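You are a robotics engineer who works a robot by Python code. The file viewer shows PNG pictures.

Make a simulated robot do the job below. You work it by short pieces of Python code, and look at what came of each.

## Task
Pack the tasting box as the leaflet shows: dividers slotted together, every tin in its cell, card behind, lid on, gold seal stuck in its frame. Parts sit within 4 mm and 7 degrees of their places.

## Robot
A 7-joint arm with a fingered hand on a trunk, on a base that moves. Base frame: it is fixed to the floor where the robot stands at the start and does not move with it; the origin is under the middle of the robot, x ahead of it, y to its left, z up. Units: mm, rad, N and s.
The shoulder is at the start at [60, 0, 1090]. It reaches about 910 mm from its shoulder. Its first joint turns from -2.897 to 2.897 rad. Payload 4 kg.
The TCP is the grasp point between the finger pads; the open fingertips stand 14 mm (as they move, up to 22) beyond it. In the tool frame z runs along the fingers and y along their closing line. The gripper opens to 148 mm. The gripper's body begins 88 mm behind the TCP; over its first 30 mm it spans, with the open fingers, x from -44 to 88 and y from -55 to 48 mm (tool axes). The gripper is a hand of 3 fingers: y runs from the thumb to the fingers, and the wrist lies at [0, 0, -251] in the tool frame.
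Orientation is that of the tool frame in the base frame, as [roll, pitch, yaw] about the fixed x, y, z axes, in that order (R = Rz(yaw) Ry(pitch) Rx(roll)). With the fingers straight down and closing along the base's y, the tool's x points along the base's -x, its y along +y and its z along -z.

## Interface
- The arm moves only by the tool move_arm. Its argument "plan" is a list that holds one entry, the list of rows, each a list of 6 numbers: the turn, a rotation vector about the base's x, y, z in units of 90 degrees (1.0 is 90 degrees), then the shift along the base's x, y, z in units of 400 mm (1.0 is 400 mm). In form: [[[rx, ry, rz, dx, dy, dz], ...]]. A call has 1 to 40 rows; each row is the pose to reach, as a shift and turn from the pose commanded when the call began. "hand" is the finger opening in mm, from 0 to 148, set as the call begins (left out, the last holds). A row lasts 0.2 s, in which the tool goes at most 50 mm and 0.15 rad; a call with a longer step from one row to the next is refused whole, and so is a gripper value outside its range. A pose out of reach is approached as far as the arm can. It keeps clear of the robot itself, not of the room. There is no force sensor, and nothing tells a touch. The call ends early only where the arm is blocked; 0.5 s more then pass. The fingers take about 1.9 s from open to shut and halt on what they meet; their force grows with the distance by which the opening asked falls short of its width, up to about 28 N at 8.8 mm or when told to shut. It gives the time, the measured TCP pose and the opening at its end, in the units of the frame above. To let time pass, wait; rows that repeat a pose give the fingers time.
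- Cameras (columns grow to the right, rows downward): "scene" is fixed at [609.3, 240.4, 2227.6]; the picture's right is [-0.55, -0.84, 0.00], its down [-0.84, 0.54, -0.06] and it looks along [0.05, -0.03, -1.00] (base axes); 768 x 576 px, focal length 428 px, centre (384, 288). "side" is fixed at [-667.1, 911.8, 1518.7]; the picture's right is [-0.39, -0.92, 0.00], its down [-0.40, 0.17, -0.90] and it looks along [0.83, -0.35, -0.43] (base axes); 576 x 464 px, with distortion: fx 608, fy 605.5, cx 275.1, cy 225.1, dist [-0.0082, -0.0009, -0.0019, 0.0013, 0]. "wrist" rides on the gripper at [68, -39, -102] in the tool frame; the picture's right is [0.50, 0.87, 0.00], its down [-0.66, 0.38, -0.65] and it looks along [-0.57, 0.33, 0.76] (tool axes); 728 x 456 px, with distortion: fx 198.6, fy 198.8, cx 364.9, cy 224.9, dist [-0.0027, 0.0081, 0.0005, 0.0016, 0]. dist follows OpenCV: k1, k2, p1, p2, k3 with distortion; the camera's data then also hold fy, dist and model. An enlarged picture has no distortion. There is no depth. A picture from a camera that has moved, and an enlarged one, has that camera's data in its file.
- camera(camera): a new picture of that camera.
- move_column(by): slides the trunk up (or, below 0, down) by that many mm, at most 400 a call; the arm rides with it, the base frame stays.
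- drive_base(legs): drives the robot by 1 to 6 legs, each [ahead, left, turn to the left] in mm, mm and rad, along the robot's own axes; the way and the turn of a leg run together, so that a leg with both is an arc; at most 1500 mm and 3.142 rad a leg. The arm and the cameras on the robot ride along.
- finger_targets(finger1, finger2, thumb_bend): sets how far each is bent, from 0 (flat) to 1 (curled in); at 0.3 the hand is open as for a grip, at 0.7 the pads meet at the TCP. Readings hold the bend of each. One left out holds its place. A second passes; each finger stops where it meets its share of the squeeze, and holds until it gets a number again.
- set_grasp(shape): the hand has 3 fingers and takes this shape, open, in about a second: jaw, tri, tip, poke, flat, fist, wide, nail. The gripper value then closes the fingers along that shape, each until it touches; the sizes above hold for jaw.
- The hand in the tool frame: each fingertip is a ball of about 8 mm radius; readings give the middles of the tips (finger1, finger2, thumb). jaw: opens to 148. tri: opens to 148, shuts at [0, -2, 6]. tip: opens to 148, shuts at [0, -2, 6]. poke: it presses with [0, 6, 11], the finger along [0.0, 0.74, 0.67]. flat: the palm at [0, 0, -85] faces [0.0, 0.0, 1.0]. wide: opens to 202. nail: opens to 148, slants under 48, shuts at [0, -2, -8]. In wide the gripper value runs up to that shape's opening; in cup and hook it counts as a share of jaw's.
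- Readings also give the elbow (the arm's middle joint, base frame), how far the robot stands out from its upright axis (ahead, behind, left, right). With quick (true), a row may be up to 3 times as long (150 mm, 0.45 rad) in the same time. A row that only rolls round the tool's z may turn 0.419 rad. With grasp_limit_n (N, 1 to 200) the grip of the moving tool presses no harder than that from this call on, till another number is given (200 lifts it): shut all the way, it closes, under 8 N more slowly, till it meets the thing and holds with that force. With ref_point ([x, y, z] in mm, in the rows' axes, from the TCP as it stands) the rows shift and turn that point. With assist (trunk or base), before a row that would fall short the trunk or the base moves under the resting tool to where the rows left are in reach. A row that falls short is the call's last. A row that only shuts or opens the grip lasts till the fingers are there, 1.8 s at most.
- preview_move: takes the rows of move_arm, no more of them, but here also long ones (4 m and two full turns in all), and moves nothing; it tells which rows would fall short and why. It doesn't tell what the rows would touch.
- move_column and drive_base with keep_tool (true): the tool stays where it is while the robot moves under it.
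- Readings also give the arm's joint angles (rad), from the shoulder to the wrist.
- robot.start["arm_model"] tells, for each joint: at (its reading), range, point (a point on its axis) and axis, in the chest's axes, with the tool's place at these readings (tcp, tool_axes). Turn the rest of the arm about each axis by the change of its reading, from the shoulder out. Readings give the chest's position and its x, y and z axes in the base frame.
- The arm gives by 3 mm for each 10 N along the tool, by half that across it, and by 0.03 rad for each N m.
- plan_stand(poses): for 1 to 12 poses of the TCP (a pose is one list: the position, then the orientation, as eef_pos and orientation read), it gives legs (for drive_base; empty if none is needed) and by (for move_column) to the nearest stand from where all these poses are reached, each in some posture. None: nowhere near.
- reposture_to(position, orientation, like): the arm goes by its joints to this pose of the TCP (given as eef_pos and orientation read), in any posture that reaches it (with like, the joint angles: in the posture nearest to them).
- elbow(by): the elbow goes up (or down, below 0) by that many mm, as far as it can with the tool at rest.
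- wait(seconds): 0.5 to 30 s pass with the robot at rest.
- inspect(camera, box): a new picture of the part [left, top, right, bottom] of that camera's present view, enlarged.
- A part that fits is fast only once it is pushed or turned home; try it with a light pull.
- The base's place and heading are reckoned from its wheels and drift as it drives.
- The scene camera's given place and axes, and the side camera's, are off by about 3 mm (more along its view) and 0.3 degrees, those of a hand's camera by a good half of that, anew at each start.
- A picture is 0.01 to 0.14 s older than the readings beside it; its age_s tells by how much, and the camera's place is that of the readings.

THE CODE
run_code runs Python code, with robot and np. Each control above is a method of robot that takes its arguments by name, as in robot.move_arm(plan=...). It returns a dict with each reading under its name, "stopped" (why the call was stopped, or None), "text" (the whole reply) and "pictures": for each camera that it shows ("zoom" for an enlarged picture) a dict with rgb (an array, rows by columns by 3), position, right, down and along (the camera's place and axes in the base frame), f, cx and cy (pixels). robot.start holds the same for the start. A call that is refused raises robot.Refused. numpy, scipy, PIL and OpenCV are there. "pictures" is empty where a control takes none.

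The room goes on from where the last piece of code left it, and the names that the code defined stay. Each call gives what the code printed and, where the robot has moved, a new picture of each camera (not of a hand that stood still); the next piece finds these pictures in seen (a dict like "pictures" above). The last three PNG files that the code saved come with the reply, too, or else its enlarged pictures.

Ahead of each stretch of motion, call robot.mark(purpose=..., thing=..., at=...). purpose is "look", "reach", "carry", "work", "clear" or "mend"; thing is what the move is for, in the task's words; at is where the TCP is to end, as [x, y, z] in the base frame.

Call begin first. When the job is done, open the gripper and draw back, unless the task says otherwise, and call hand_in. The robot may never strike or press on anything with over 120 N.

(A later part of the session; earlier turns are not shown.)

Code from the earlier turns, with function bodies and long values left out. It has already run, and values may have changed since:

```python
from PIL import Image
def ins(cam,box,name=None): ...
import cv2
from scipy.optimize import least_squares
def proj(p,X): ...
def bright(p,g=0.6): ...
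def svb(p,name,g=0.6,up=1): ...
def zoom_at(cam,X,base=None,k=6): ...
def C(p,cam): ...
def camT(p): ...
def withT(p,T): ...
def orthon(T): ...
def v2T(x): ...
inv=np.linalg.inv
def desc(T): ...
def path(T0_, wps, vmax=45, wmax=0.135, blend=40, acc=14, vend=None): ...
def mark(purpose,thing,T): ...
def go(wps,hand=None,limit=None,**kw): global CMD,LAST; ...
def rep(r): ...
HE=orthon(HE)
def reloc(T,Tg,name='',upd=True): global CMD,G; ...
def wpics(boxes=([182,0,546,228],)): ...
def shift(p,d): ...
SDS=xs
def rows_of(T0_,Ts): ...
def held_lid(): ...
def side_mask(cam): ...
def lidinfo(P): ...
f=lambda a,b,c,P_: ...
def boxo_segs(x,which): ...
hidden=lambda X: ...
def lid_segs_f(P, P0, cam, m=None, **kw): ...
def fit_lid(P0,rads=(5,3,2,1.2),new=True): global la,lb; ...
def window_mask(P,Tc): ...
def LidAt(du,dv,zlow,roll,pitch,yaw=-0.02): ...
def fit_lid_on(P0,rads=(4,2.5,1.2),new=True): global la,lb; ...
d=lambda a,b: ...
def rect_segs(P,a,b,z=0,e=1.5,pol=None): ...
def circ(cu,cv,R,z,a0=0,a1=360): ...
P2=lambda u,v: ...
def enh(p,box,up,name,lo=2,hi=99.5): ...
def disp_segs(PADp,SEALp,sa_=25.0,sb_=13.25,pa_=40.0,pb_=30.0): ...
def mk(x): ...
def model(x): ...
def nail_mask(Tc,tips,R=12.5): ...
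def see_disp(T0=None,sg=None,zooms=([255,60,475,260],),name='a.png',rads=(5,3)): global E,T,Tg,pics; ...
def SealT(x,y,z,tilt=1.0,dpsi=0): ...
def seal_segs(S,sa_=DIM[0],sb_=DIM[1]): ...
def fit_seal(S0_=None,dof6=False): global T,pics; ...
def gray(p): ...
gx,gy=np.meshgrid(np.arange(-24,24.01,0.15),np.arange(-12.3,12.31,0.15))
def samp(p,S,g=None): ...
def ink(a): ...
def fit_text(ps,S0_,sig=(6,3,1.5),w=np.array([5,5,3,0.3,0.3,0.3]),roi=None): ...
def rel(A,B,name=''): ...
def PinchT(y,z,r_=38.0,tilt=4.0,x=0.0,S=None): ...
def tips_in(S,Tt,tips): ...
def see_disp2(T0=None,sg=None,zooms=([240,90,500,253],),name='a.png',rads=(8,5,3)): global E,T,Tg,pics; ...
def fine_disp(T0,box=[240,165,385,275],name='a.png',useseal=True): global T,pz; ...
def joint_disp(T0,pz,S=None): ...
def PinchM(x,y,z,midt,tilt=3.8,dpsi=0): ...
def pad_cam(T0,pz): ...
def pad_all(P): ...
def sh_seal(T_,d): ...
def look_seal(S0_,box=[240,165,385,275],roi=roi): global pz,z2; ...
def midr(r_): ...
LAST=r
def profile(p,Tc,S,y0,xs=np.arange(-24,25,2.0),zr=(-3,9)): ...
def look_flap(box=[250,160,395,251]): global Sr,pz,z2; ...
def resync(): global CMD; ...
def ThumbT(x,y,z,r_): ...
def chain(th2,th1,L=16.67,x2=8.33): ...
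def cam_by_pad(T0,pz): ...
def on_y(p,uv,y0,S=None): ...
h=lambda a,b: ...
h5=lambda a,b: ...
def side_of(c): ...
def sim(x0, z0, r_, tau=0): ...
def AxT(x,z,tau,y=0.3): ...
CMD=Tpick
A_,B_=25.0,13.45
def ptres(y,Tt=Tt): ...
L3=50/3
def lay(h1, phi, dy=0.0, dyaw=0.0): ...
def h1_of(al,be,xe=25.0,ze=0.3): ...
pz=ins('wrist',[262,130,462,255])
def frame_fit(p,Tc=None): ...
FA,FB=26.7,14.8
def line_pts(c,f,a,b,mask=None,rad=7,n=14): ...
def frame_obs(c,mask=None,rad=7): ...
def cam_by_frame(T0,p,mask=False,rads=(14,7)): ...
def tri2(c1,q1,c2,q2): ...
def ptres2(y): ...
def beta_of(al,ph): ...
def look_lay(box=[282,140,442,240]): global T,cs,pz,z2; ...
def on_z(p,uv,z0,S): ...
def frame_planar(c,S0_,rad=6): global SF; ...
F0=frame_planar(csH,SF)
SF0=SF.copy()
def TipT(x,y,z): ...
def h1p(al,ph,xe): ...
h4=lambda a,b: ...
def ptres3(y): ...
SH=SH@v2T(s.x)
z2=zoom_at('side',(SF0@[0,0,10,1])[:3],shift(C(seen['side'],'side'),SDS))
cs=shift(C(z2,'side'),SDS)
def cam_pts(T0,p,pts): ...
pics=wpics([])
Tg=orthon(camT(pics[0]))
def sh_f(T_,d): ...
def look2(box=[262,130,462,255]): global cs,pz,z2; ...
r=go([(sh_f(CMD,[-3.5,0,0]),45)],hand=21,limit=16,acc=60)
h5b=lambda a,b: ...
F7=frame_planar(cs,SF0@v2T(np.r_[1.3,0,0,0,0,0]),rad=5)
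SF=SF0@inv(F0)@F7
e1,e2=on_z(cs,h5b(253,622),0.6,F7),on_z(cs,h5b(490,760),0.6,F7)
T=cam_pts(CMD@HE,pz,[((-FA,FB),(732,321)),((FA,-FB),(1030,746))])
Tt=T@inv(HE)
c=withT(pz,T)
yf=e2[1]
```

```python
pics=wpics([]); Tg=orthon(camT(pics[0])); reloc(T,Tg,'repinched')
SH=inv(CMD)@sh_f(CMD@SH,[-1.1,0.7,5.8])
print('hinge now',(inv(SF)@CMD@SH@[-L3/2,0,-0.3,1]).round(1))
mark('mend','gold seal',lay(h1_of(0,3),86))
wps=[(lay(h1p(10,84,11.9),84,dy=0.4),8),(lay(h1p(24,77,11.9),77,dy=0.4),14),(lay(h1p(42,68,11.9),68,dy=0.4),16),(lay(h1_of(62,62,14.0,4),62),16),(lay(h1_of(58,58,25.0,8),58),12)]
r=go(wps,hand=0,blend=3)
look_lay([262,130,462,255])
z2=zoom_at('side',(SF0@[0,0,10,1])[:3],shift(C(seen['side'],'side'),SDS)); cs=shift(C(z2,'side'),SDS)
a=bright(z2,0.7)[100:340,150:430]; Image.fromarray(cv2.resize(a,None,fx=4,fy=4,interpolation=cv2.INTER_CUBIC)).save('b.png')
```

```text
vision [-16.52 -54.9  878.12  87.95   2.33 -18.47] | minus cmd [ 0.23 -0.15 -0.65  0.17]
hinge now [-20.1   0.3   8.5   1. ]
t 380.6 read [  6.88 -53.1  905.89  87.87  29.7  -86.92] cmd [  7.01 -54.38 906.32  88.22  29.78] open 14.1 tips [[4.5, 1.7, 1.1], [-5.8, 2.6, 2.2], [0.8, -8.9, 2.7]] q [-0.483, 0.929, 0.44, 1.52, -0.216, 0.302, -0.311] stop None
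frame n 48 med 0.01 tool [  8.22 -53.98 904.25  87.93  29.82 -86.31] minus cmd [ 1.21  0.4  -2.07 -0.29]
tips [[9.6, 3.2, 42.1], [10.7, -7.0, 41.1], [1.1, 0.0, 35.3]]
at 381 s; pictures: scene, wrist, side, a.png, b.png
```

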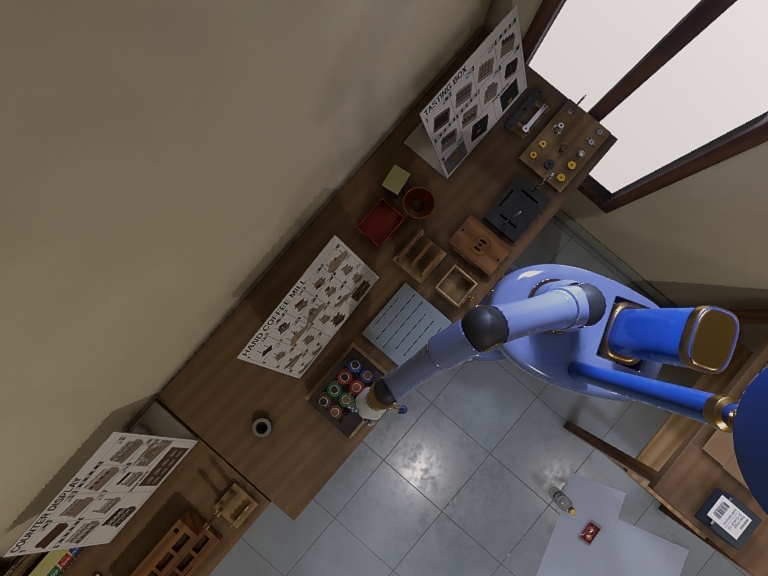

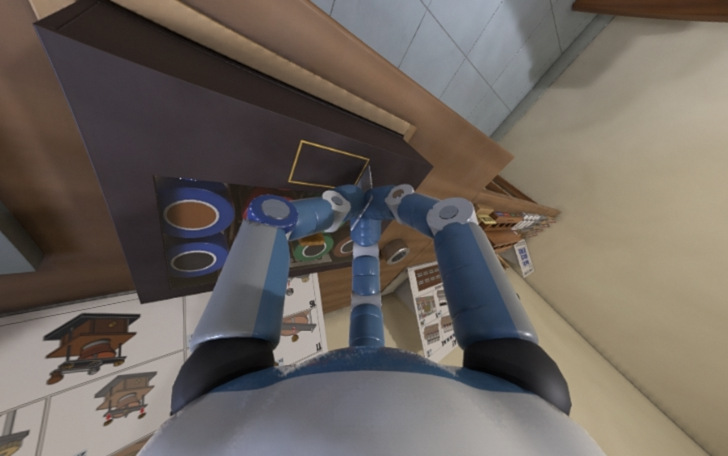

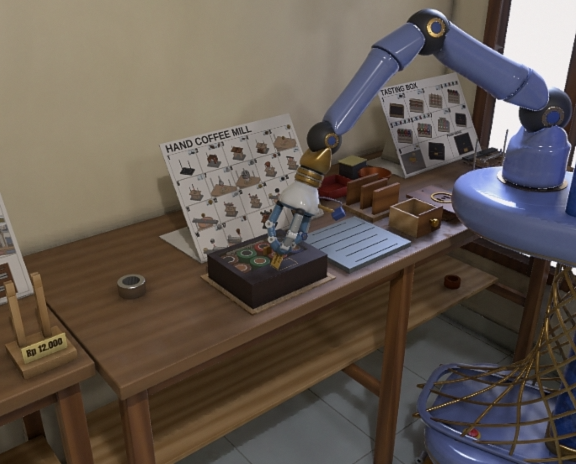

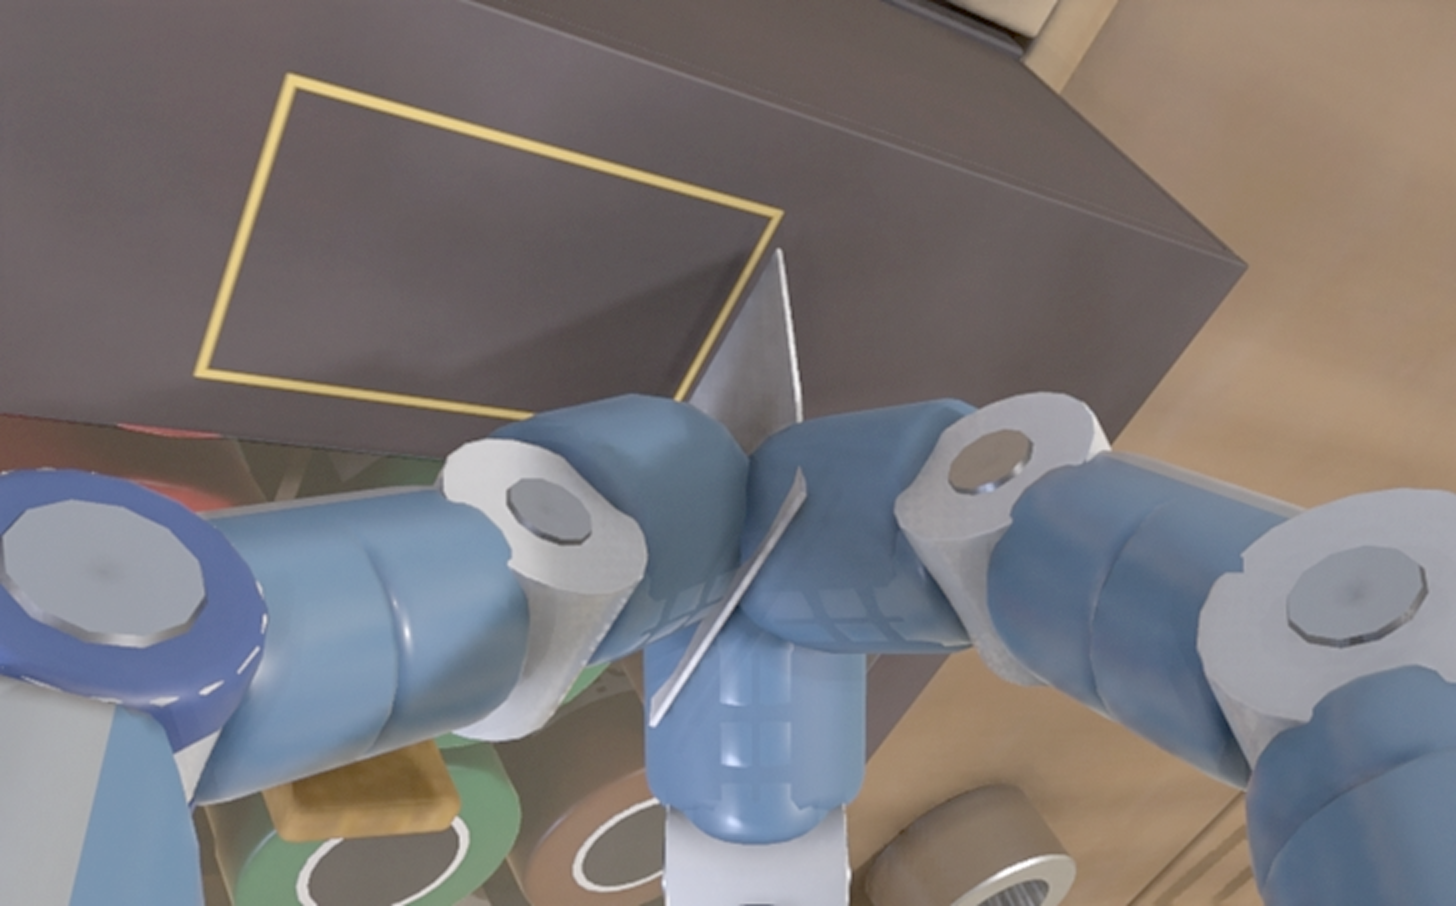

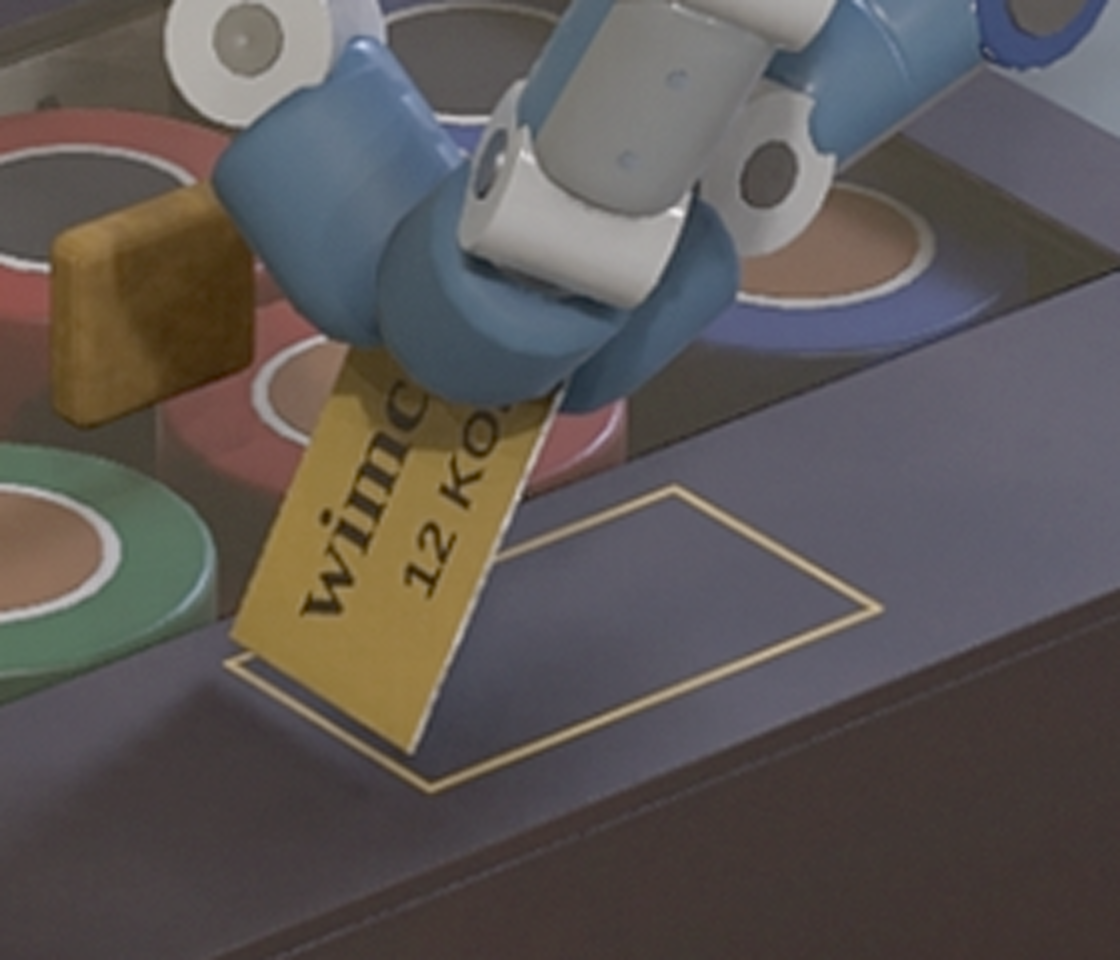

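```python
F8=frame_planar(cs,SF); rel(F0,F8,'frame now vs first')
SF=SF0@inv(F0)@F8
T=cam_by_frame(T,pz,mask=True,rads=(7,5)); Tt=T@inv(HE); cwH=withT(pz,HE)
csb=dict(cs); csb['position']=cs['position']+(SF0[:3,3]-F0[:3,3])
def ptres4(y):
    S=SH@v2T(y); P=lambda x_,y_,z_=-0.3:(S@[x_,y_,z_,1])[:3]; r_=[]
    for X,q in ((P(-A_,B_),(802,491)),(P(-A_,-B_),(654,725)),(P(A_,B_),(779,250))): r_+=list(proj(cwH,X)-h(*q))
    a,b=proj(cwH,np.array([P(A_,B_,-0.6),P(A_,-B_,-0.6)])); d=(b-a)/np.linalg.norm(b-a); r_.append(np.cross(np.r_[d,0],np.r_[np.array(h(690,402))-a,0])[2])
    for X,q in ((P(A_,B_),(412,754)),(P(A_,-B_,0),(229,634))): r_+=list((proj(csb,(Tt@np.r_[X,1])[:3])-h4(*q))*1.5)
    for e,q in ((B_,(565,384)),(-B_,(349,348))):
        a,b=proj(csb,np.array([(Tt@np.r_[P(x_,e,-0.15),1])[:3] for x_ in (A_,-A_)])); d=(b-a)/np.linalg.norm(b-a); r_.append(1.5*np.cross(np.r_[d,0],np.r_[np.array(h4(*q))-a,0])[2])
    return np.r_[r_,0.1*y[:3],0.1*y[3:]/0.02]
s=least_squares(ptres4,np.zeros(6),x_scale='jac'); print(s.x.round(3),s.fun.round(1))
SH=SH@v2T(s.x); print(SH.round(3)); print('tips in the strip frame',tips_in(SH,np.eye(4),LAST['fingertips']))
print('end corners',[((inv(SF)@Tt@SH@[25,y_,-0.3,1])[:3]).round(1).tolist() for y_ in (13.45,-13.45)])
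print('now',desc(Tt))
for al,be,ph in ((62,62,62),(0,25,76),(0,5,87),(0,0,90)):
    T_=lay(h1_of(al,be),ph); print(desc(T_),tips_in(SF,T_,LAST['fingertips']))
```

```text
n 47 med 0.07
frame now vs first [ 1.16 -0.12 -0.  ] [-0.   -0.   -0.33]
frame n 48 med 0.01 tool [  8.16 -54.06 904.25  88.01  29.82 -86.28] minus cmd [ 1.15  0.32 -2.07 -0.21]
[ 3.05 -0.58 -0.29  0.    0.04 -0.01] [ 0.1  0.9  0.3 -0.1 -0.4 -0.1  0.1 -0.8 -0.6 -0.7  0.5 -1.2 -1.2  0.3 -0.1 -0.   0.   0.2 -0. ]
[[-0.05  1.    0.03 -0.54]
 [-0.   -0.03  1.   -2.42]
 [ 1.    0.05  0.   18.67]
 [ 0.    0.    0.    1.  ]]
tips in the strip frame [[-17.8, 4.1, 4.3], [-16.2, -6.2, 4.8], [-16.0, 0.8, -6.5]]
end corners [[26.8, 12.1, 2.5], [26.5, -14.8, 2.8]]
now [  8.16 -54.06 904.25  88.01  29.82 -86.28]
[  7.58 -54.87 902.39  88.55  28.29 -84.4 ] [[8.9, 4.1, 40.2], [10.2, -6.2, 39.1], [0.3, 0.8, 33.6]]
[ -5.92 -54.95 880.28  88.22  14.43 -79.05] [[-4.6, 4.1, 17.6], [-3.7, -6.2, 16.2], [-14.6, 0.8, 13.3]]
[ -5.38 -54.96 874.47  87.97   4.21 -49.  ] [[-4.2, 4.1, 11.4], [-3.6, -6.2, 9.9], [-14.8, 0.8, 9.1]]
[ -4.89 -54.96 872.89  87.9    2.78  -3.66] [[-3.8, 4.1, 9.8], [-3.2, -6.2, 8.2], [-14.5, 0.8, 8.0]]
at 381 s; pictures: none, as the robot has not moved
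```

```python
pics=wpics([]); Tg=orthon(camT(pics[0])); reloc(T,Tg,'seal over frame 3')
wps=[(lay(h1_of(61,61,25.2,0.4),61,dy=0.1),2.5)]
wps+=[(lay(h1_of(al,beta_of(al,ph),25.1,0.3-0.15*k),ph,dy=0.1),13) for k,(al,ph) in enumerate(((47,64),(31,68),(15,72),(0,76)))]
wps+=[(lay(h1_of(0,12,25.1,-0.5),83,dy=0.1),13),(lay(h1_of(0,2,25.1,-0.7),89,dy=0.1),13)]
print(len(path(CMD,wps,blend=1.5)))
r=go(wps,blend=1.5)
look2([282,140,442,240])
F9=frame_planar(cs,SF,rad=5); rel(F0,F9,'frame now vs first')
Sn=fit_text([cs],F9@v2T(np.r_[0,0,0.6,0,0,0]),roi=(gx>8)&(gx<22)&(np.abs(gy)<10),w=np.array([5,5,0.001,0.0001,0.0001,0.05]),sig=(8,5,4)); rel(F9,Sn,'seal in frame')
```

```text
vision [  8.16 -54.06 904.25  88.01  29.82 -86.28] | minus cmd [ 1.15  0.32 -2.07 -0.21]
16
t 384.1 read [ -5.92 -52.89 873.67  88.12   2.92 -24.49] cmd [ -4.96 -55.06 872.51  87.93   3.01] open 13.8 tips [[5.4, 2.9, 1.5], [-5.8, 2.6, 2.2], [-0.5, -9.0, 2.4]] q [-0.716, 1.189, 0.298, 0.895, -0.253, 1.086, -0.236] stop None
tips [[-2.6, 5.1, 9.1], [-3.2, -6.1, 7.8], [-14.7, -0.4, 7.7]]
n 18 med 0.02
frame now vs first [0.59 0.32 0.  ] [-0.   0.  -0.3]
text rms 0.0272
seal in frame [ 0.64 -0.61  0.6 ] [-0.   -0.   -0.74]
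at 384 s; pictures: scene, wrist, side, a.png, b.png
```

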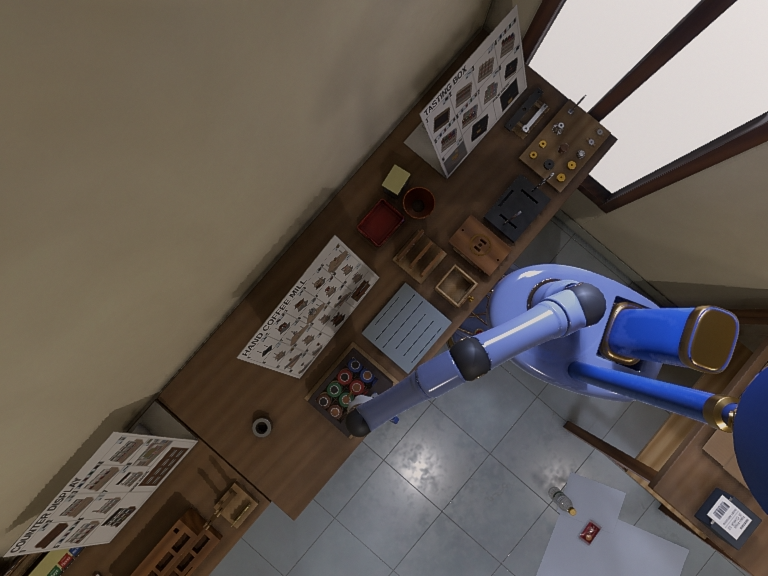

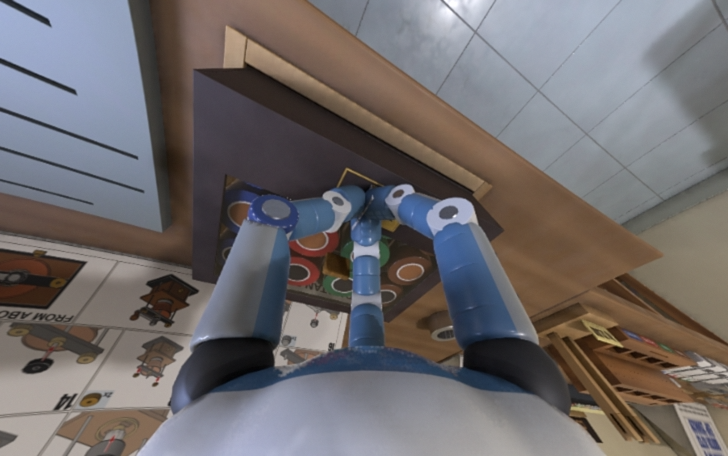

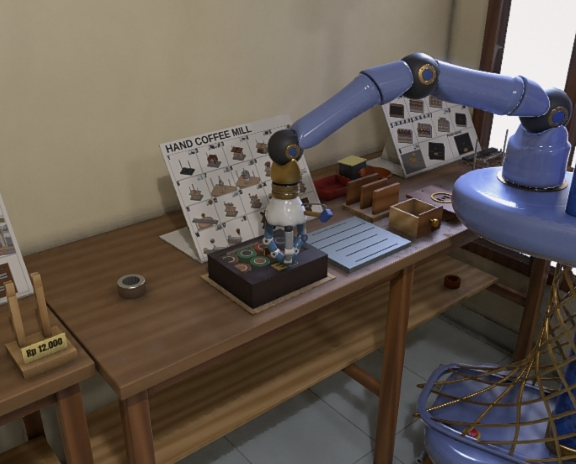

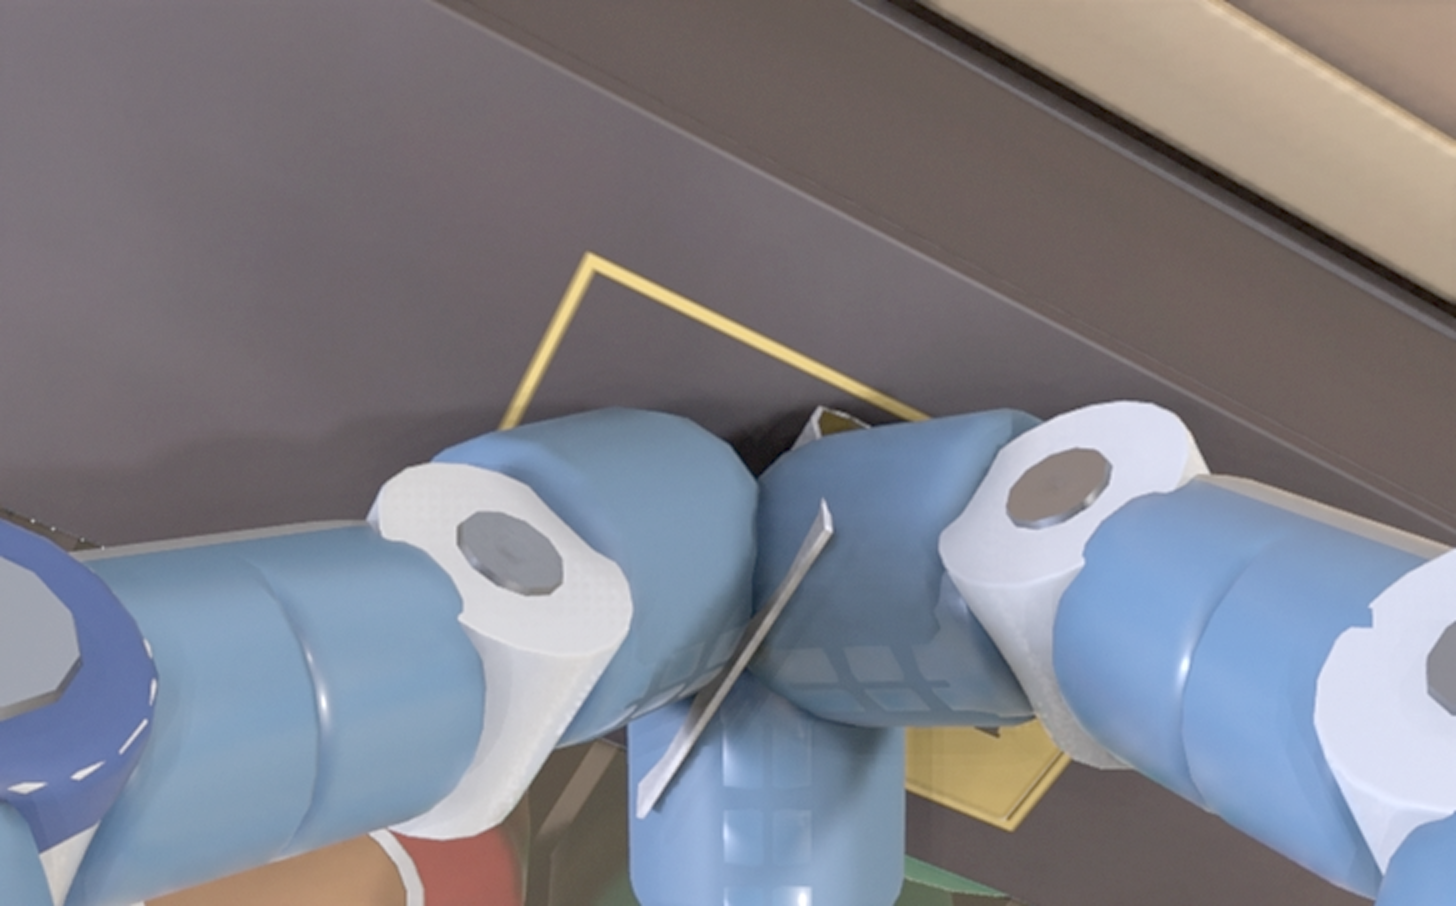

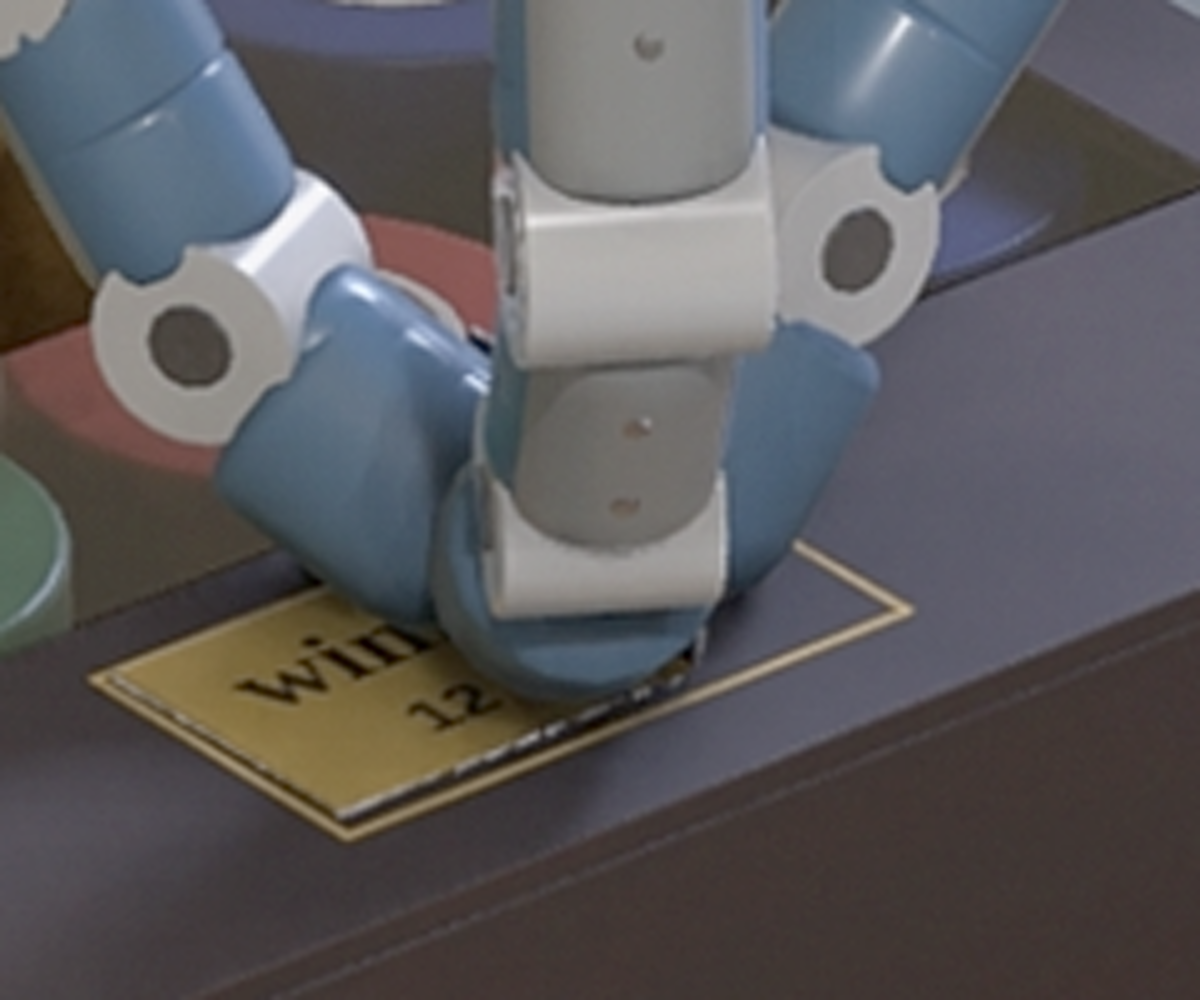

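```python
SF=SF0@inv(F0)@F9
Tp=sh_f(CMD,[0,0,-8.5])
mark('work','gold seal',Tp)
Ts=path(CMD,[(Tp,3)])+[Tp]*3
r=robot.move_arm(plan=[rows_of(CMD,Ts)]); LAST=r; CMD=Tp; rep(r); print(r['bend'])
look2([282,140,442,240])
F10=frame_planar(cs,SF,rad=5); rel(F0,F10,'frame now vs first')
Sn=fit_text([cs],F10@v2T(np.r_[0.6,-0.6,0.6,0,0,0]),roi=(gx>10)&(gx<22)&(np.abs(gy)<10),w=np.array([5,5,0.001,0.0001,0.0001,0.05]),sig=(8,5,4)); rel(F10,Sn,'seal in frame')
```

```text
t 385.3 read [ -6.7  -54.82 873.07  88.12   2.76 -28.53] cmd [ -4.96 -55.07 864.01  87.93   3.01] open 14.1 tips [[5.4, 2.9, 1.5], [-5.9, 3.9, 2.2], [0.9, -7.2, 1.2]] q [-0.719, 1.194, 0.295, 0.89, -0.253, 1.086, -0.234] stop None
[0.72, 0.72, 0.67]
tips [[-2.0, 4.6, 0.6], [-1.4, -6.7, -0.6], [-12.3, 0.5, 0.5]]
n 17 med 0.02
frame now vs first [0.82 0.31 0.  ] [-0.    0.   -0.32]
text rms 0.0248
seal in frame [ 0.6  -0.94  0.6 ] [-0.    0.    0.36]
at 385 s; pictures: scene, wrist, side, a.png, b.png
```

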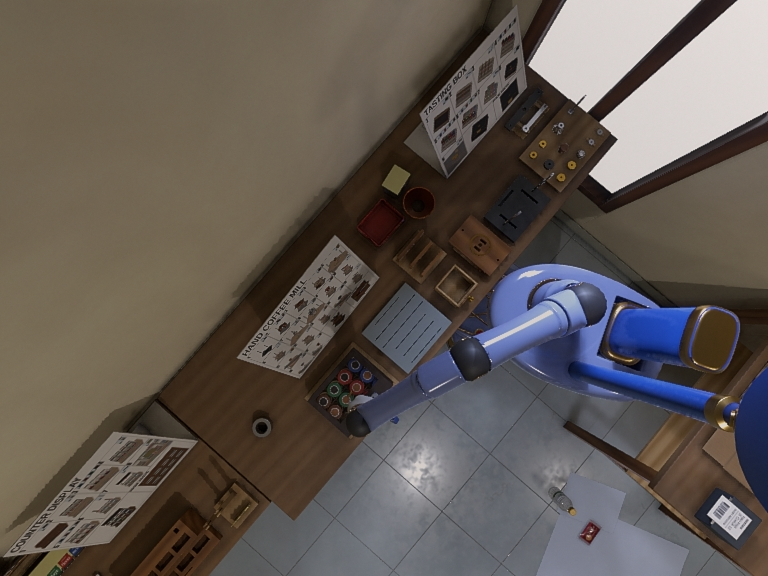

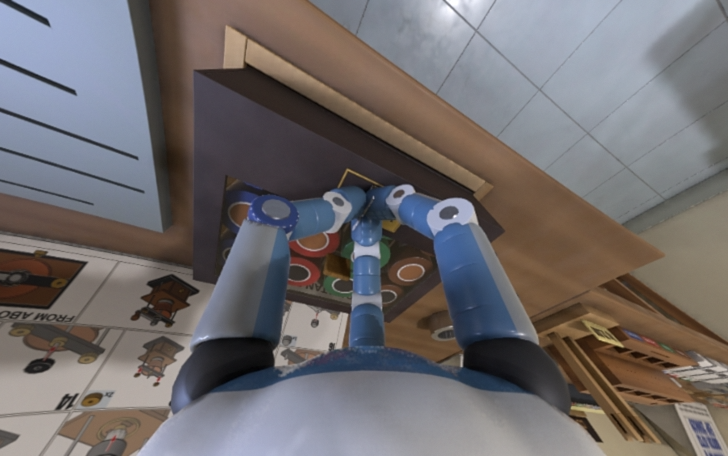

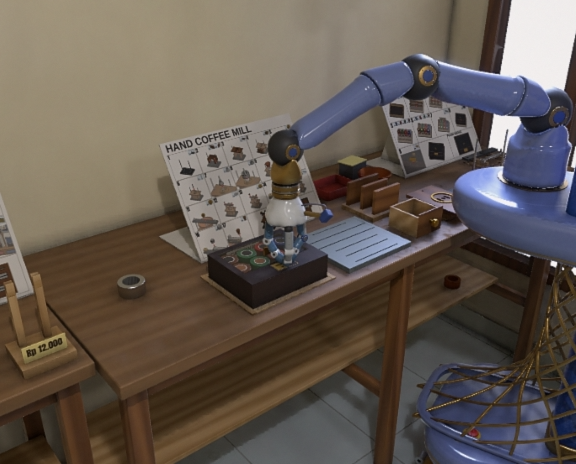

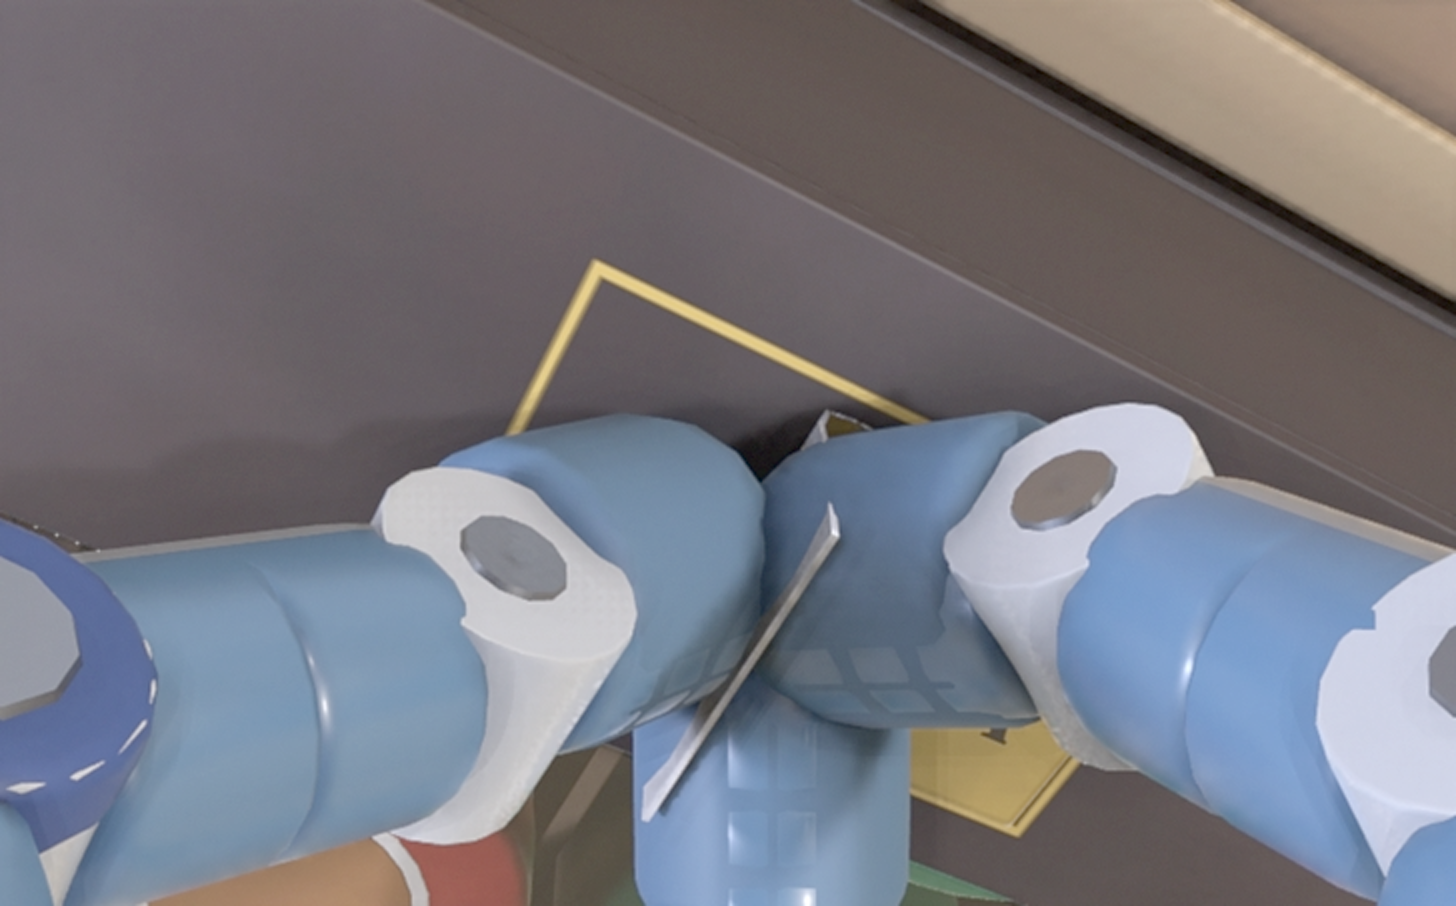

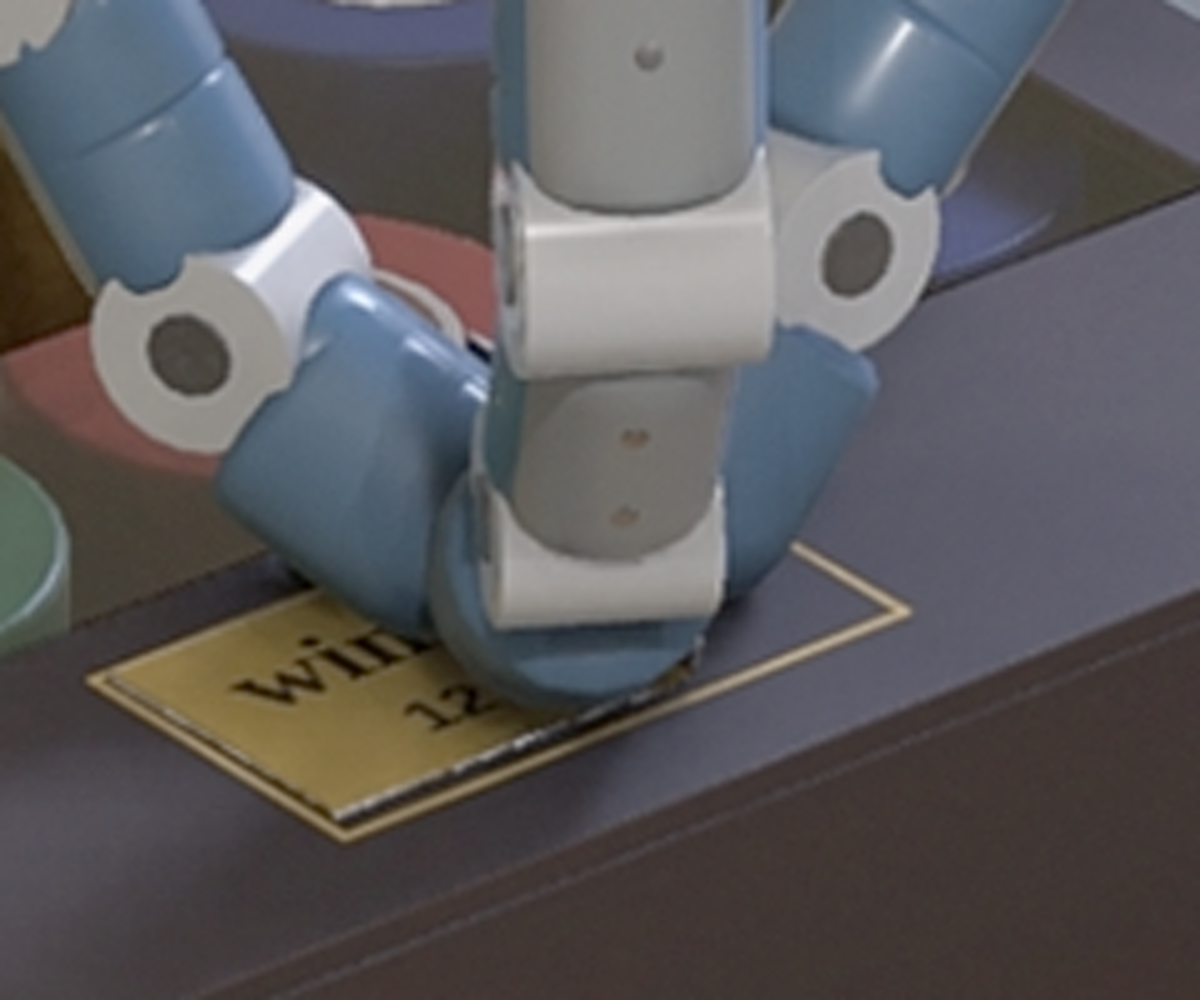

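```python
print({k:v for k,v in LAST.items() if k not in ('pictures','text')})
print(LAST['text'])
print(CMD)
print(tips_in(SF,CMD,LAST['fingertips']))
```

```text
{'stopped': None, 'time': 385.3, 'eef_pos': [420.0, 430.8, 874.6], 'orientation': [3.12, -0.043, -2.942], 'opening': 14.1, 'shape': 'jaw', 'bend': [0.72, 0.72, 0.67], 'fingertips': [[5.4, 2.9, 1.5], [-5.9, 3.9, 2.2], [0.9, -7.2, 1.2]], 'joint angles': [-0.719, 1.194, 0.295, 0.89, -0.253, 1.086, -0.234], 'elbow': [419.6, 127.2, 1242.7], "joints allow a turn about the tool's z of": [3.665, -2.967], 'trunk travel left (down, up)': [-585.0, 5.0], 'robot x, y, heading': [292.9, -225.3, 0.585], 'stands out': [530.0, 334.0, 523.0, 297.0], 'chest position': [292.6, -225.8, 1149.0], 'chest axes': [[0.8338, 0.552, 0.001], [-0.552, 0.8338, 0.0008], [-0.0004, -0.0013, 1.0]]}
time: 385.3
eef_pos: [420.0, 430.8, 874.6]
orientation: [3.12, -0.043, -2.942]
opening: 14.1
shape: jaw
bend: [0.72, 0.72, 0.67]
fingertips: [[5.4, 2.9, 1.5], [-5.9, 3.9, 2.2], [0.9, -7.2, 1.2]]
joint angles: [-0.719, 1.194, 0.295, 0.89, -0.253, 1.086, -0.234]
elbow: [419.6, 127.2, 1242.7]
joints allow a turn about the tool's z of: [3.665, -2.967]
trunk travel left (down, up): [-585.0, 5.0]
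robot x, y, heading: [292.9, -225.3, 0.585]
stands out: [530.0, 334.0, 523.0, 297.0]
chest position: [292.6, -225.8, 1149.0]
chest axes: [[0.8338, 0.552, 0.001], [-0.552, 0.8338, 0.0008], [-0.0004, -0.0013, 1.0]]
[[ -0.97  -0.24  -0.05 401.89]
 [ -0.24   0.97   0.01 440.17]
 [  0.05   0.02  -1.   864.01]
 [  0.     0.     0.     1.  ]]
[[-2.0, 4.6, 0.6], [-1.4, -6.7, -0.6], [-12.3, 0.5, 0.5]]
at 385 s; pictures: none, as the robot has not moved
```

```python
look2()
```

```text
tips [[-2.0, 4.6, 0.6], [-1.4, -6.7, -0.6], [-12.3, 0.5, 0.5]]
at 385 s; pictures: a.png, b.png
```

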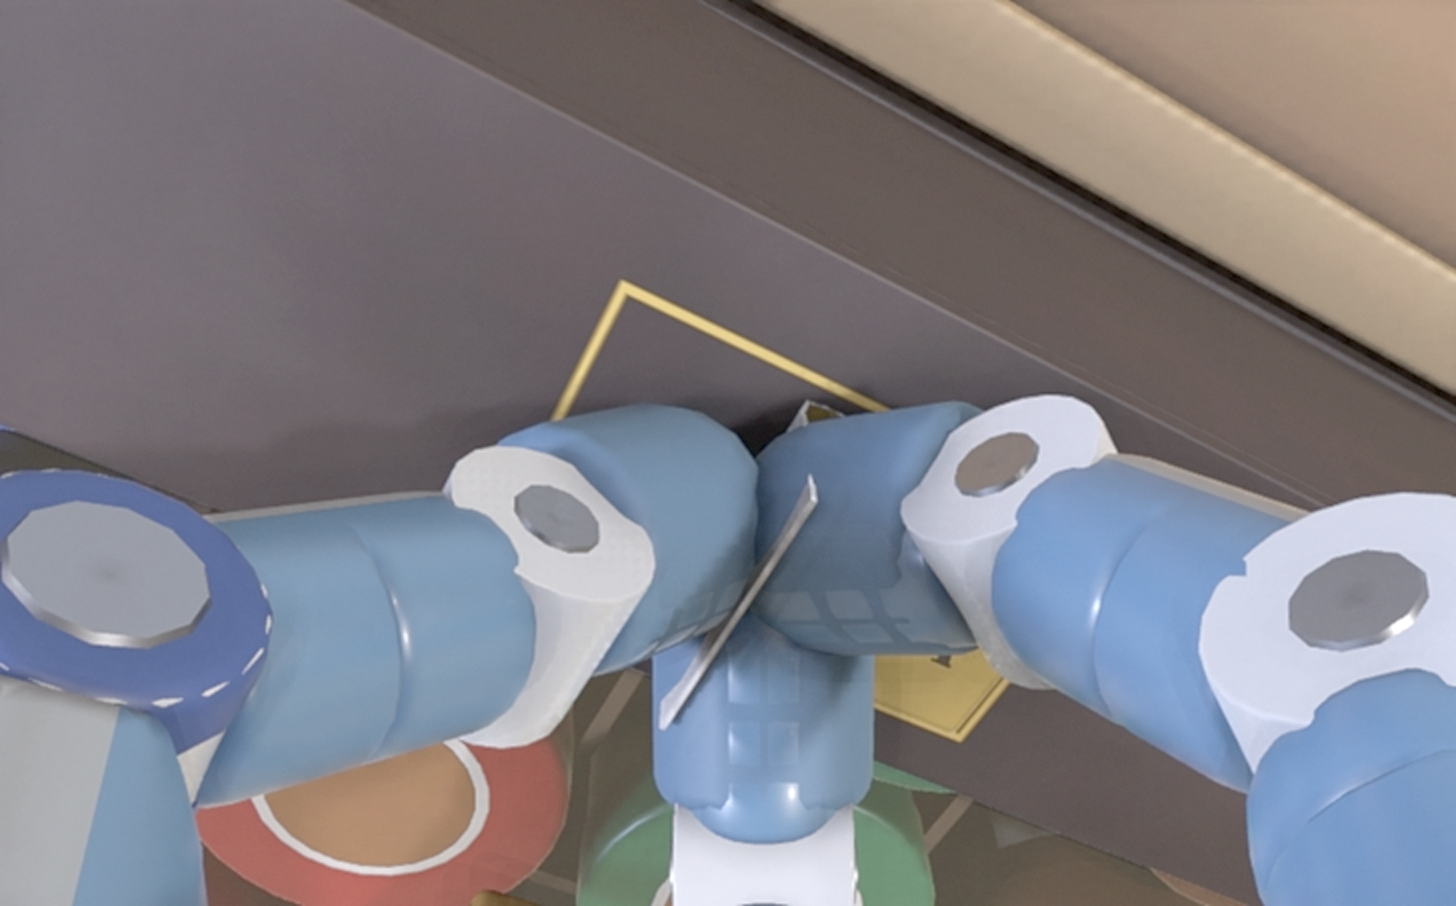

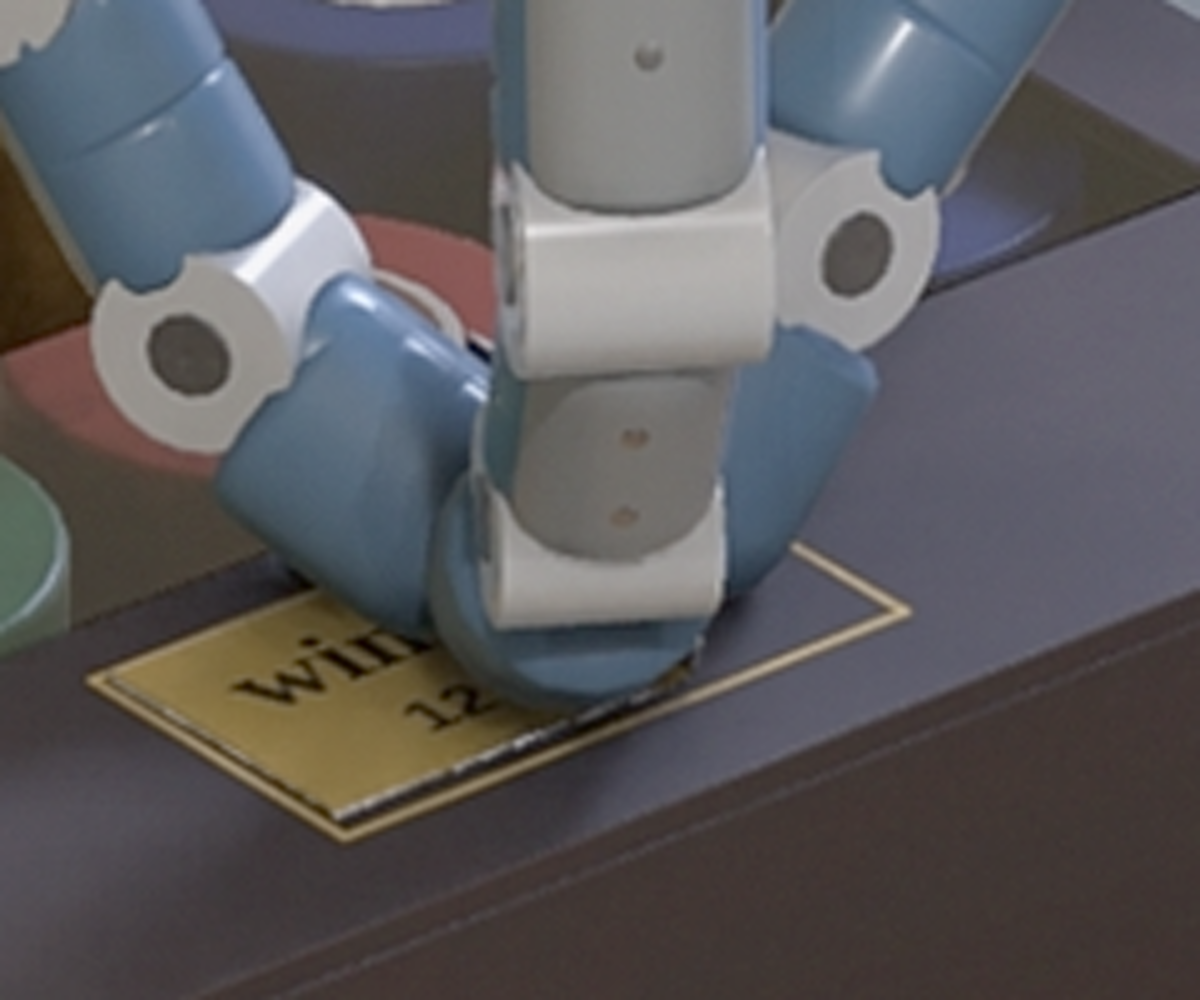

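```python
mark('work','gold seal',sh_f(CMD,[0,0,2.5]))
go([(sh_f(CMD,[0,0,2.5]),3)])
r=robot.finger_targets(finger1=0.71,finger2=0.71,thumb_bend=0.63); LAST=r; rep(r); print(r['bend'])
look2()
```

```text
t 385.7 read [ -6.7  -54.82 873.17  88.18   2.76 -28.47] cmd [ -4.96 -55.07 866.51  87.93   3.01] open 14.0 tips [[5.4, 2.9, 1.5], [-5.9, 3.9, 2.2], [0.9, -7.2, 1.2]] q [-0.717, 1.192, 0.295, 0.892, -0.253, 1.086, -0.234] stop None
t 387.0 read [ -6.76 -52.37 875.67  88.     2.92 -32.17] cmd [ -4.96 -55.07 866.51  87.93   3.01] open 3.3 tips [[8.5, 3.3, 5.5], [-2.9, 3.7, 3.7], [-0.7, -14.2, 2.8]] q [-0.716, 1.187, 0.297, 0.897, -0.253, 1.08, -0.234] stop None
[0.7, 0.72, 0.64]
tips [[-1.4, 7.9, -0.8], [-1.5, -3.6, 0.5], [-19.3, -0.8, 1.2]]
at 387 s; pictures: scene, wrist, side, a.png, b.png
```

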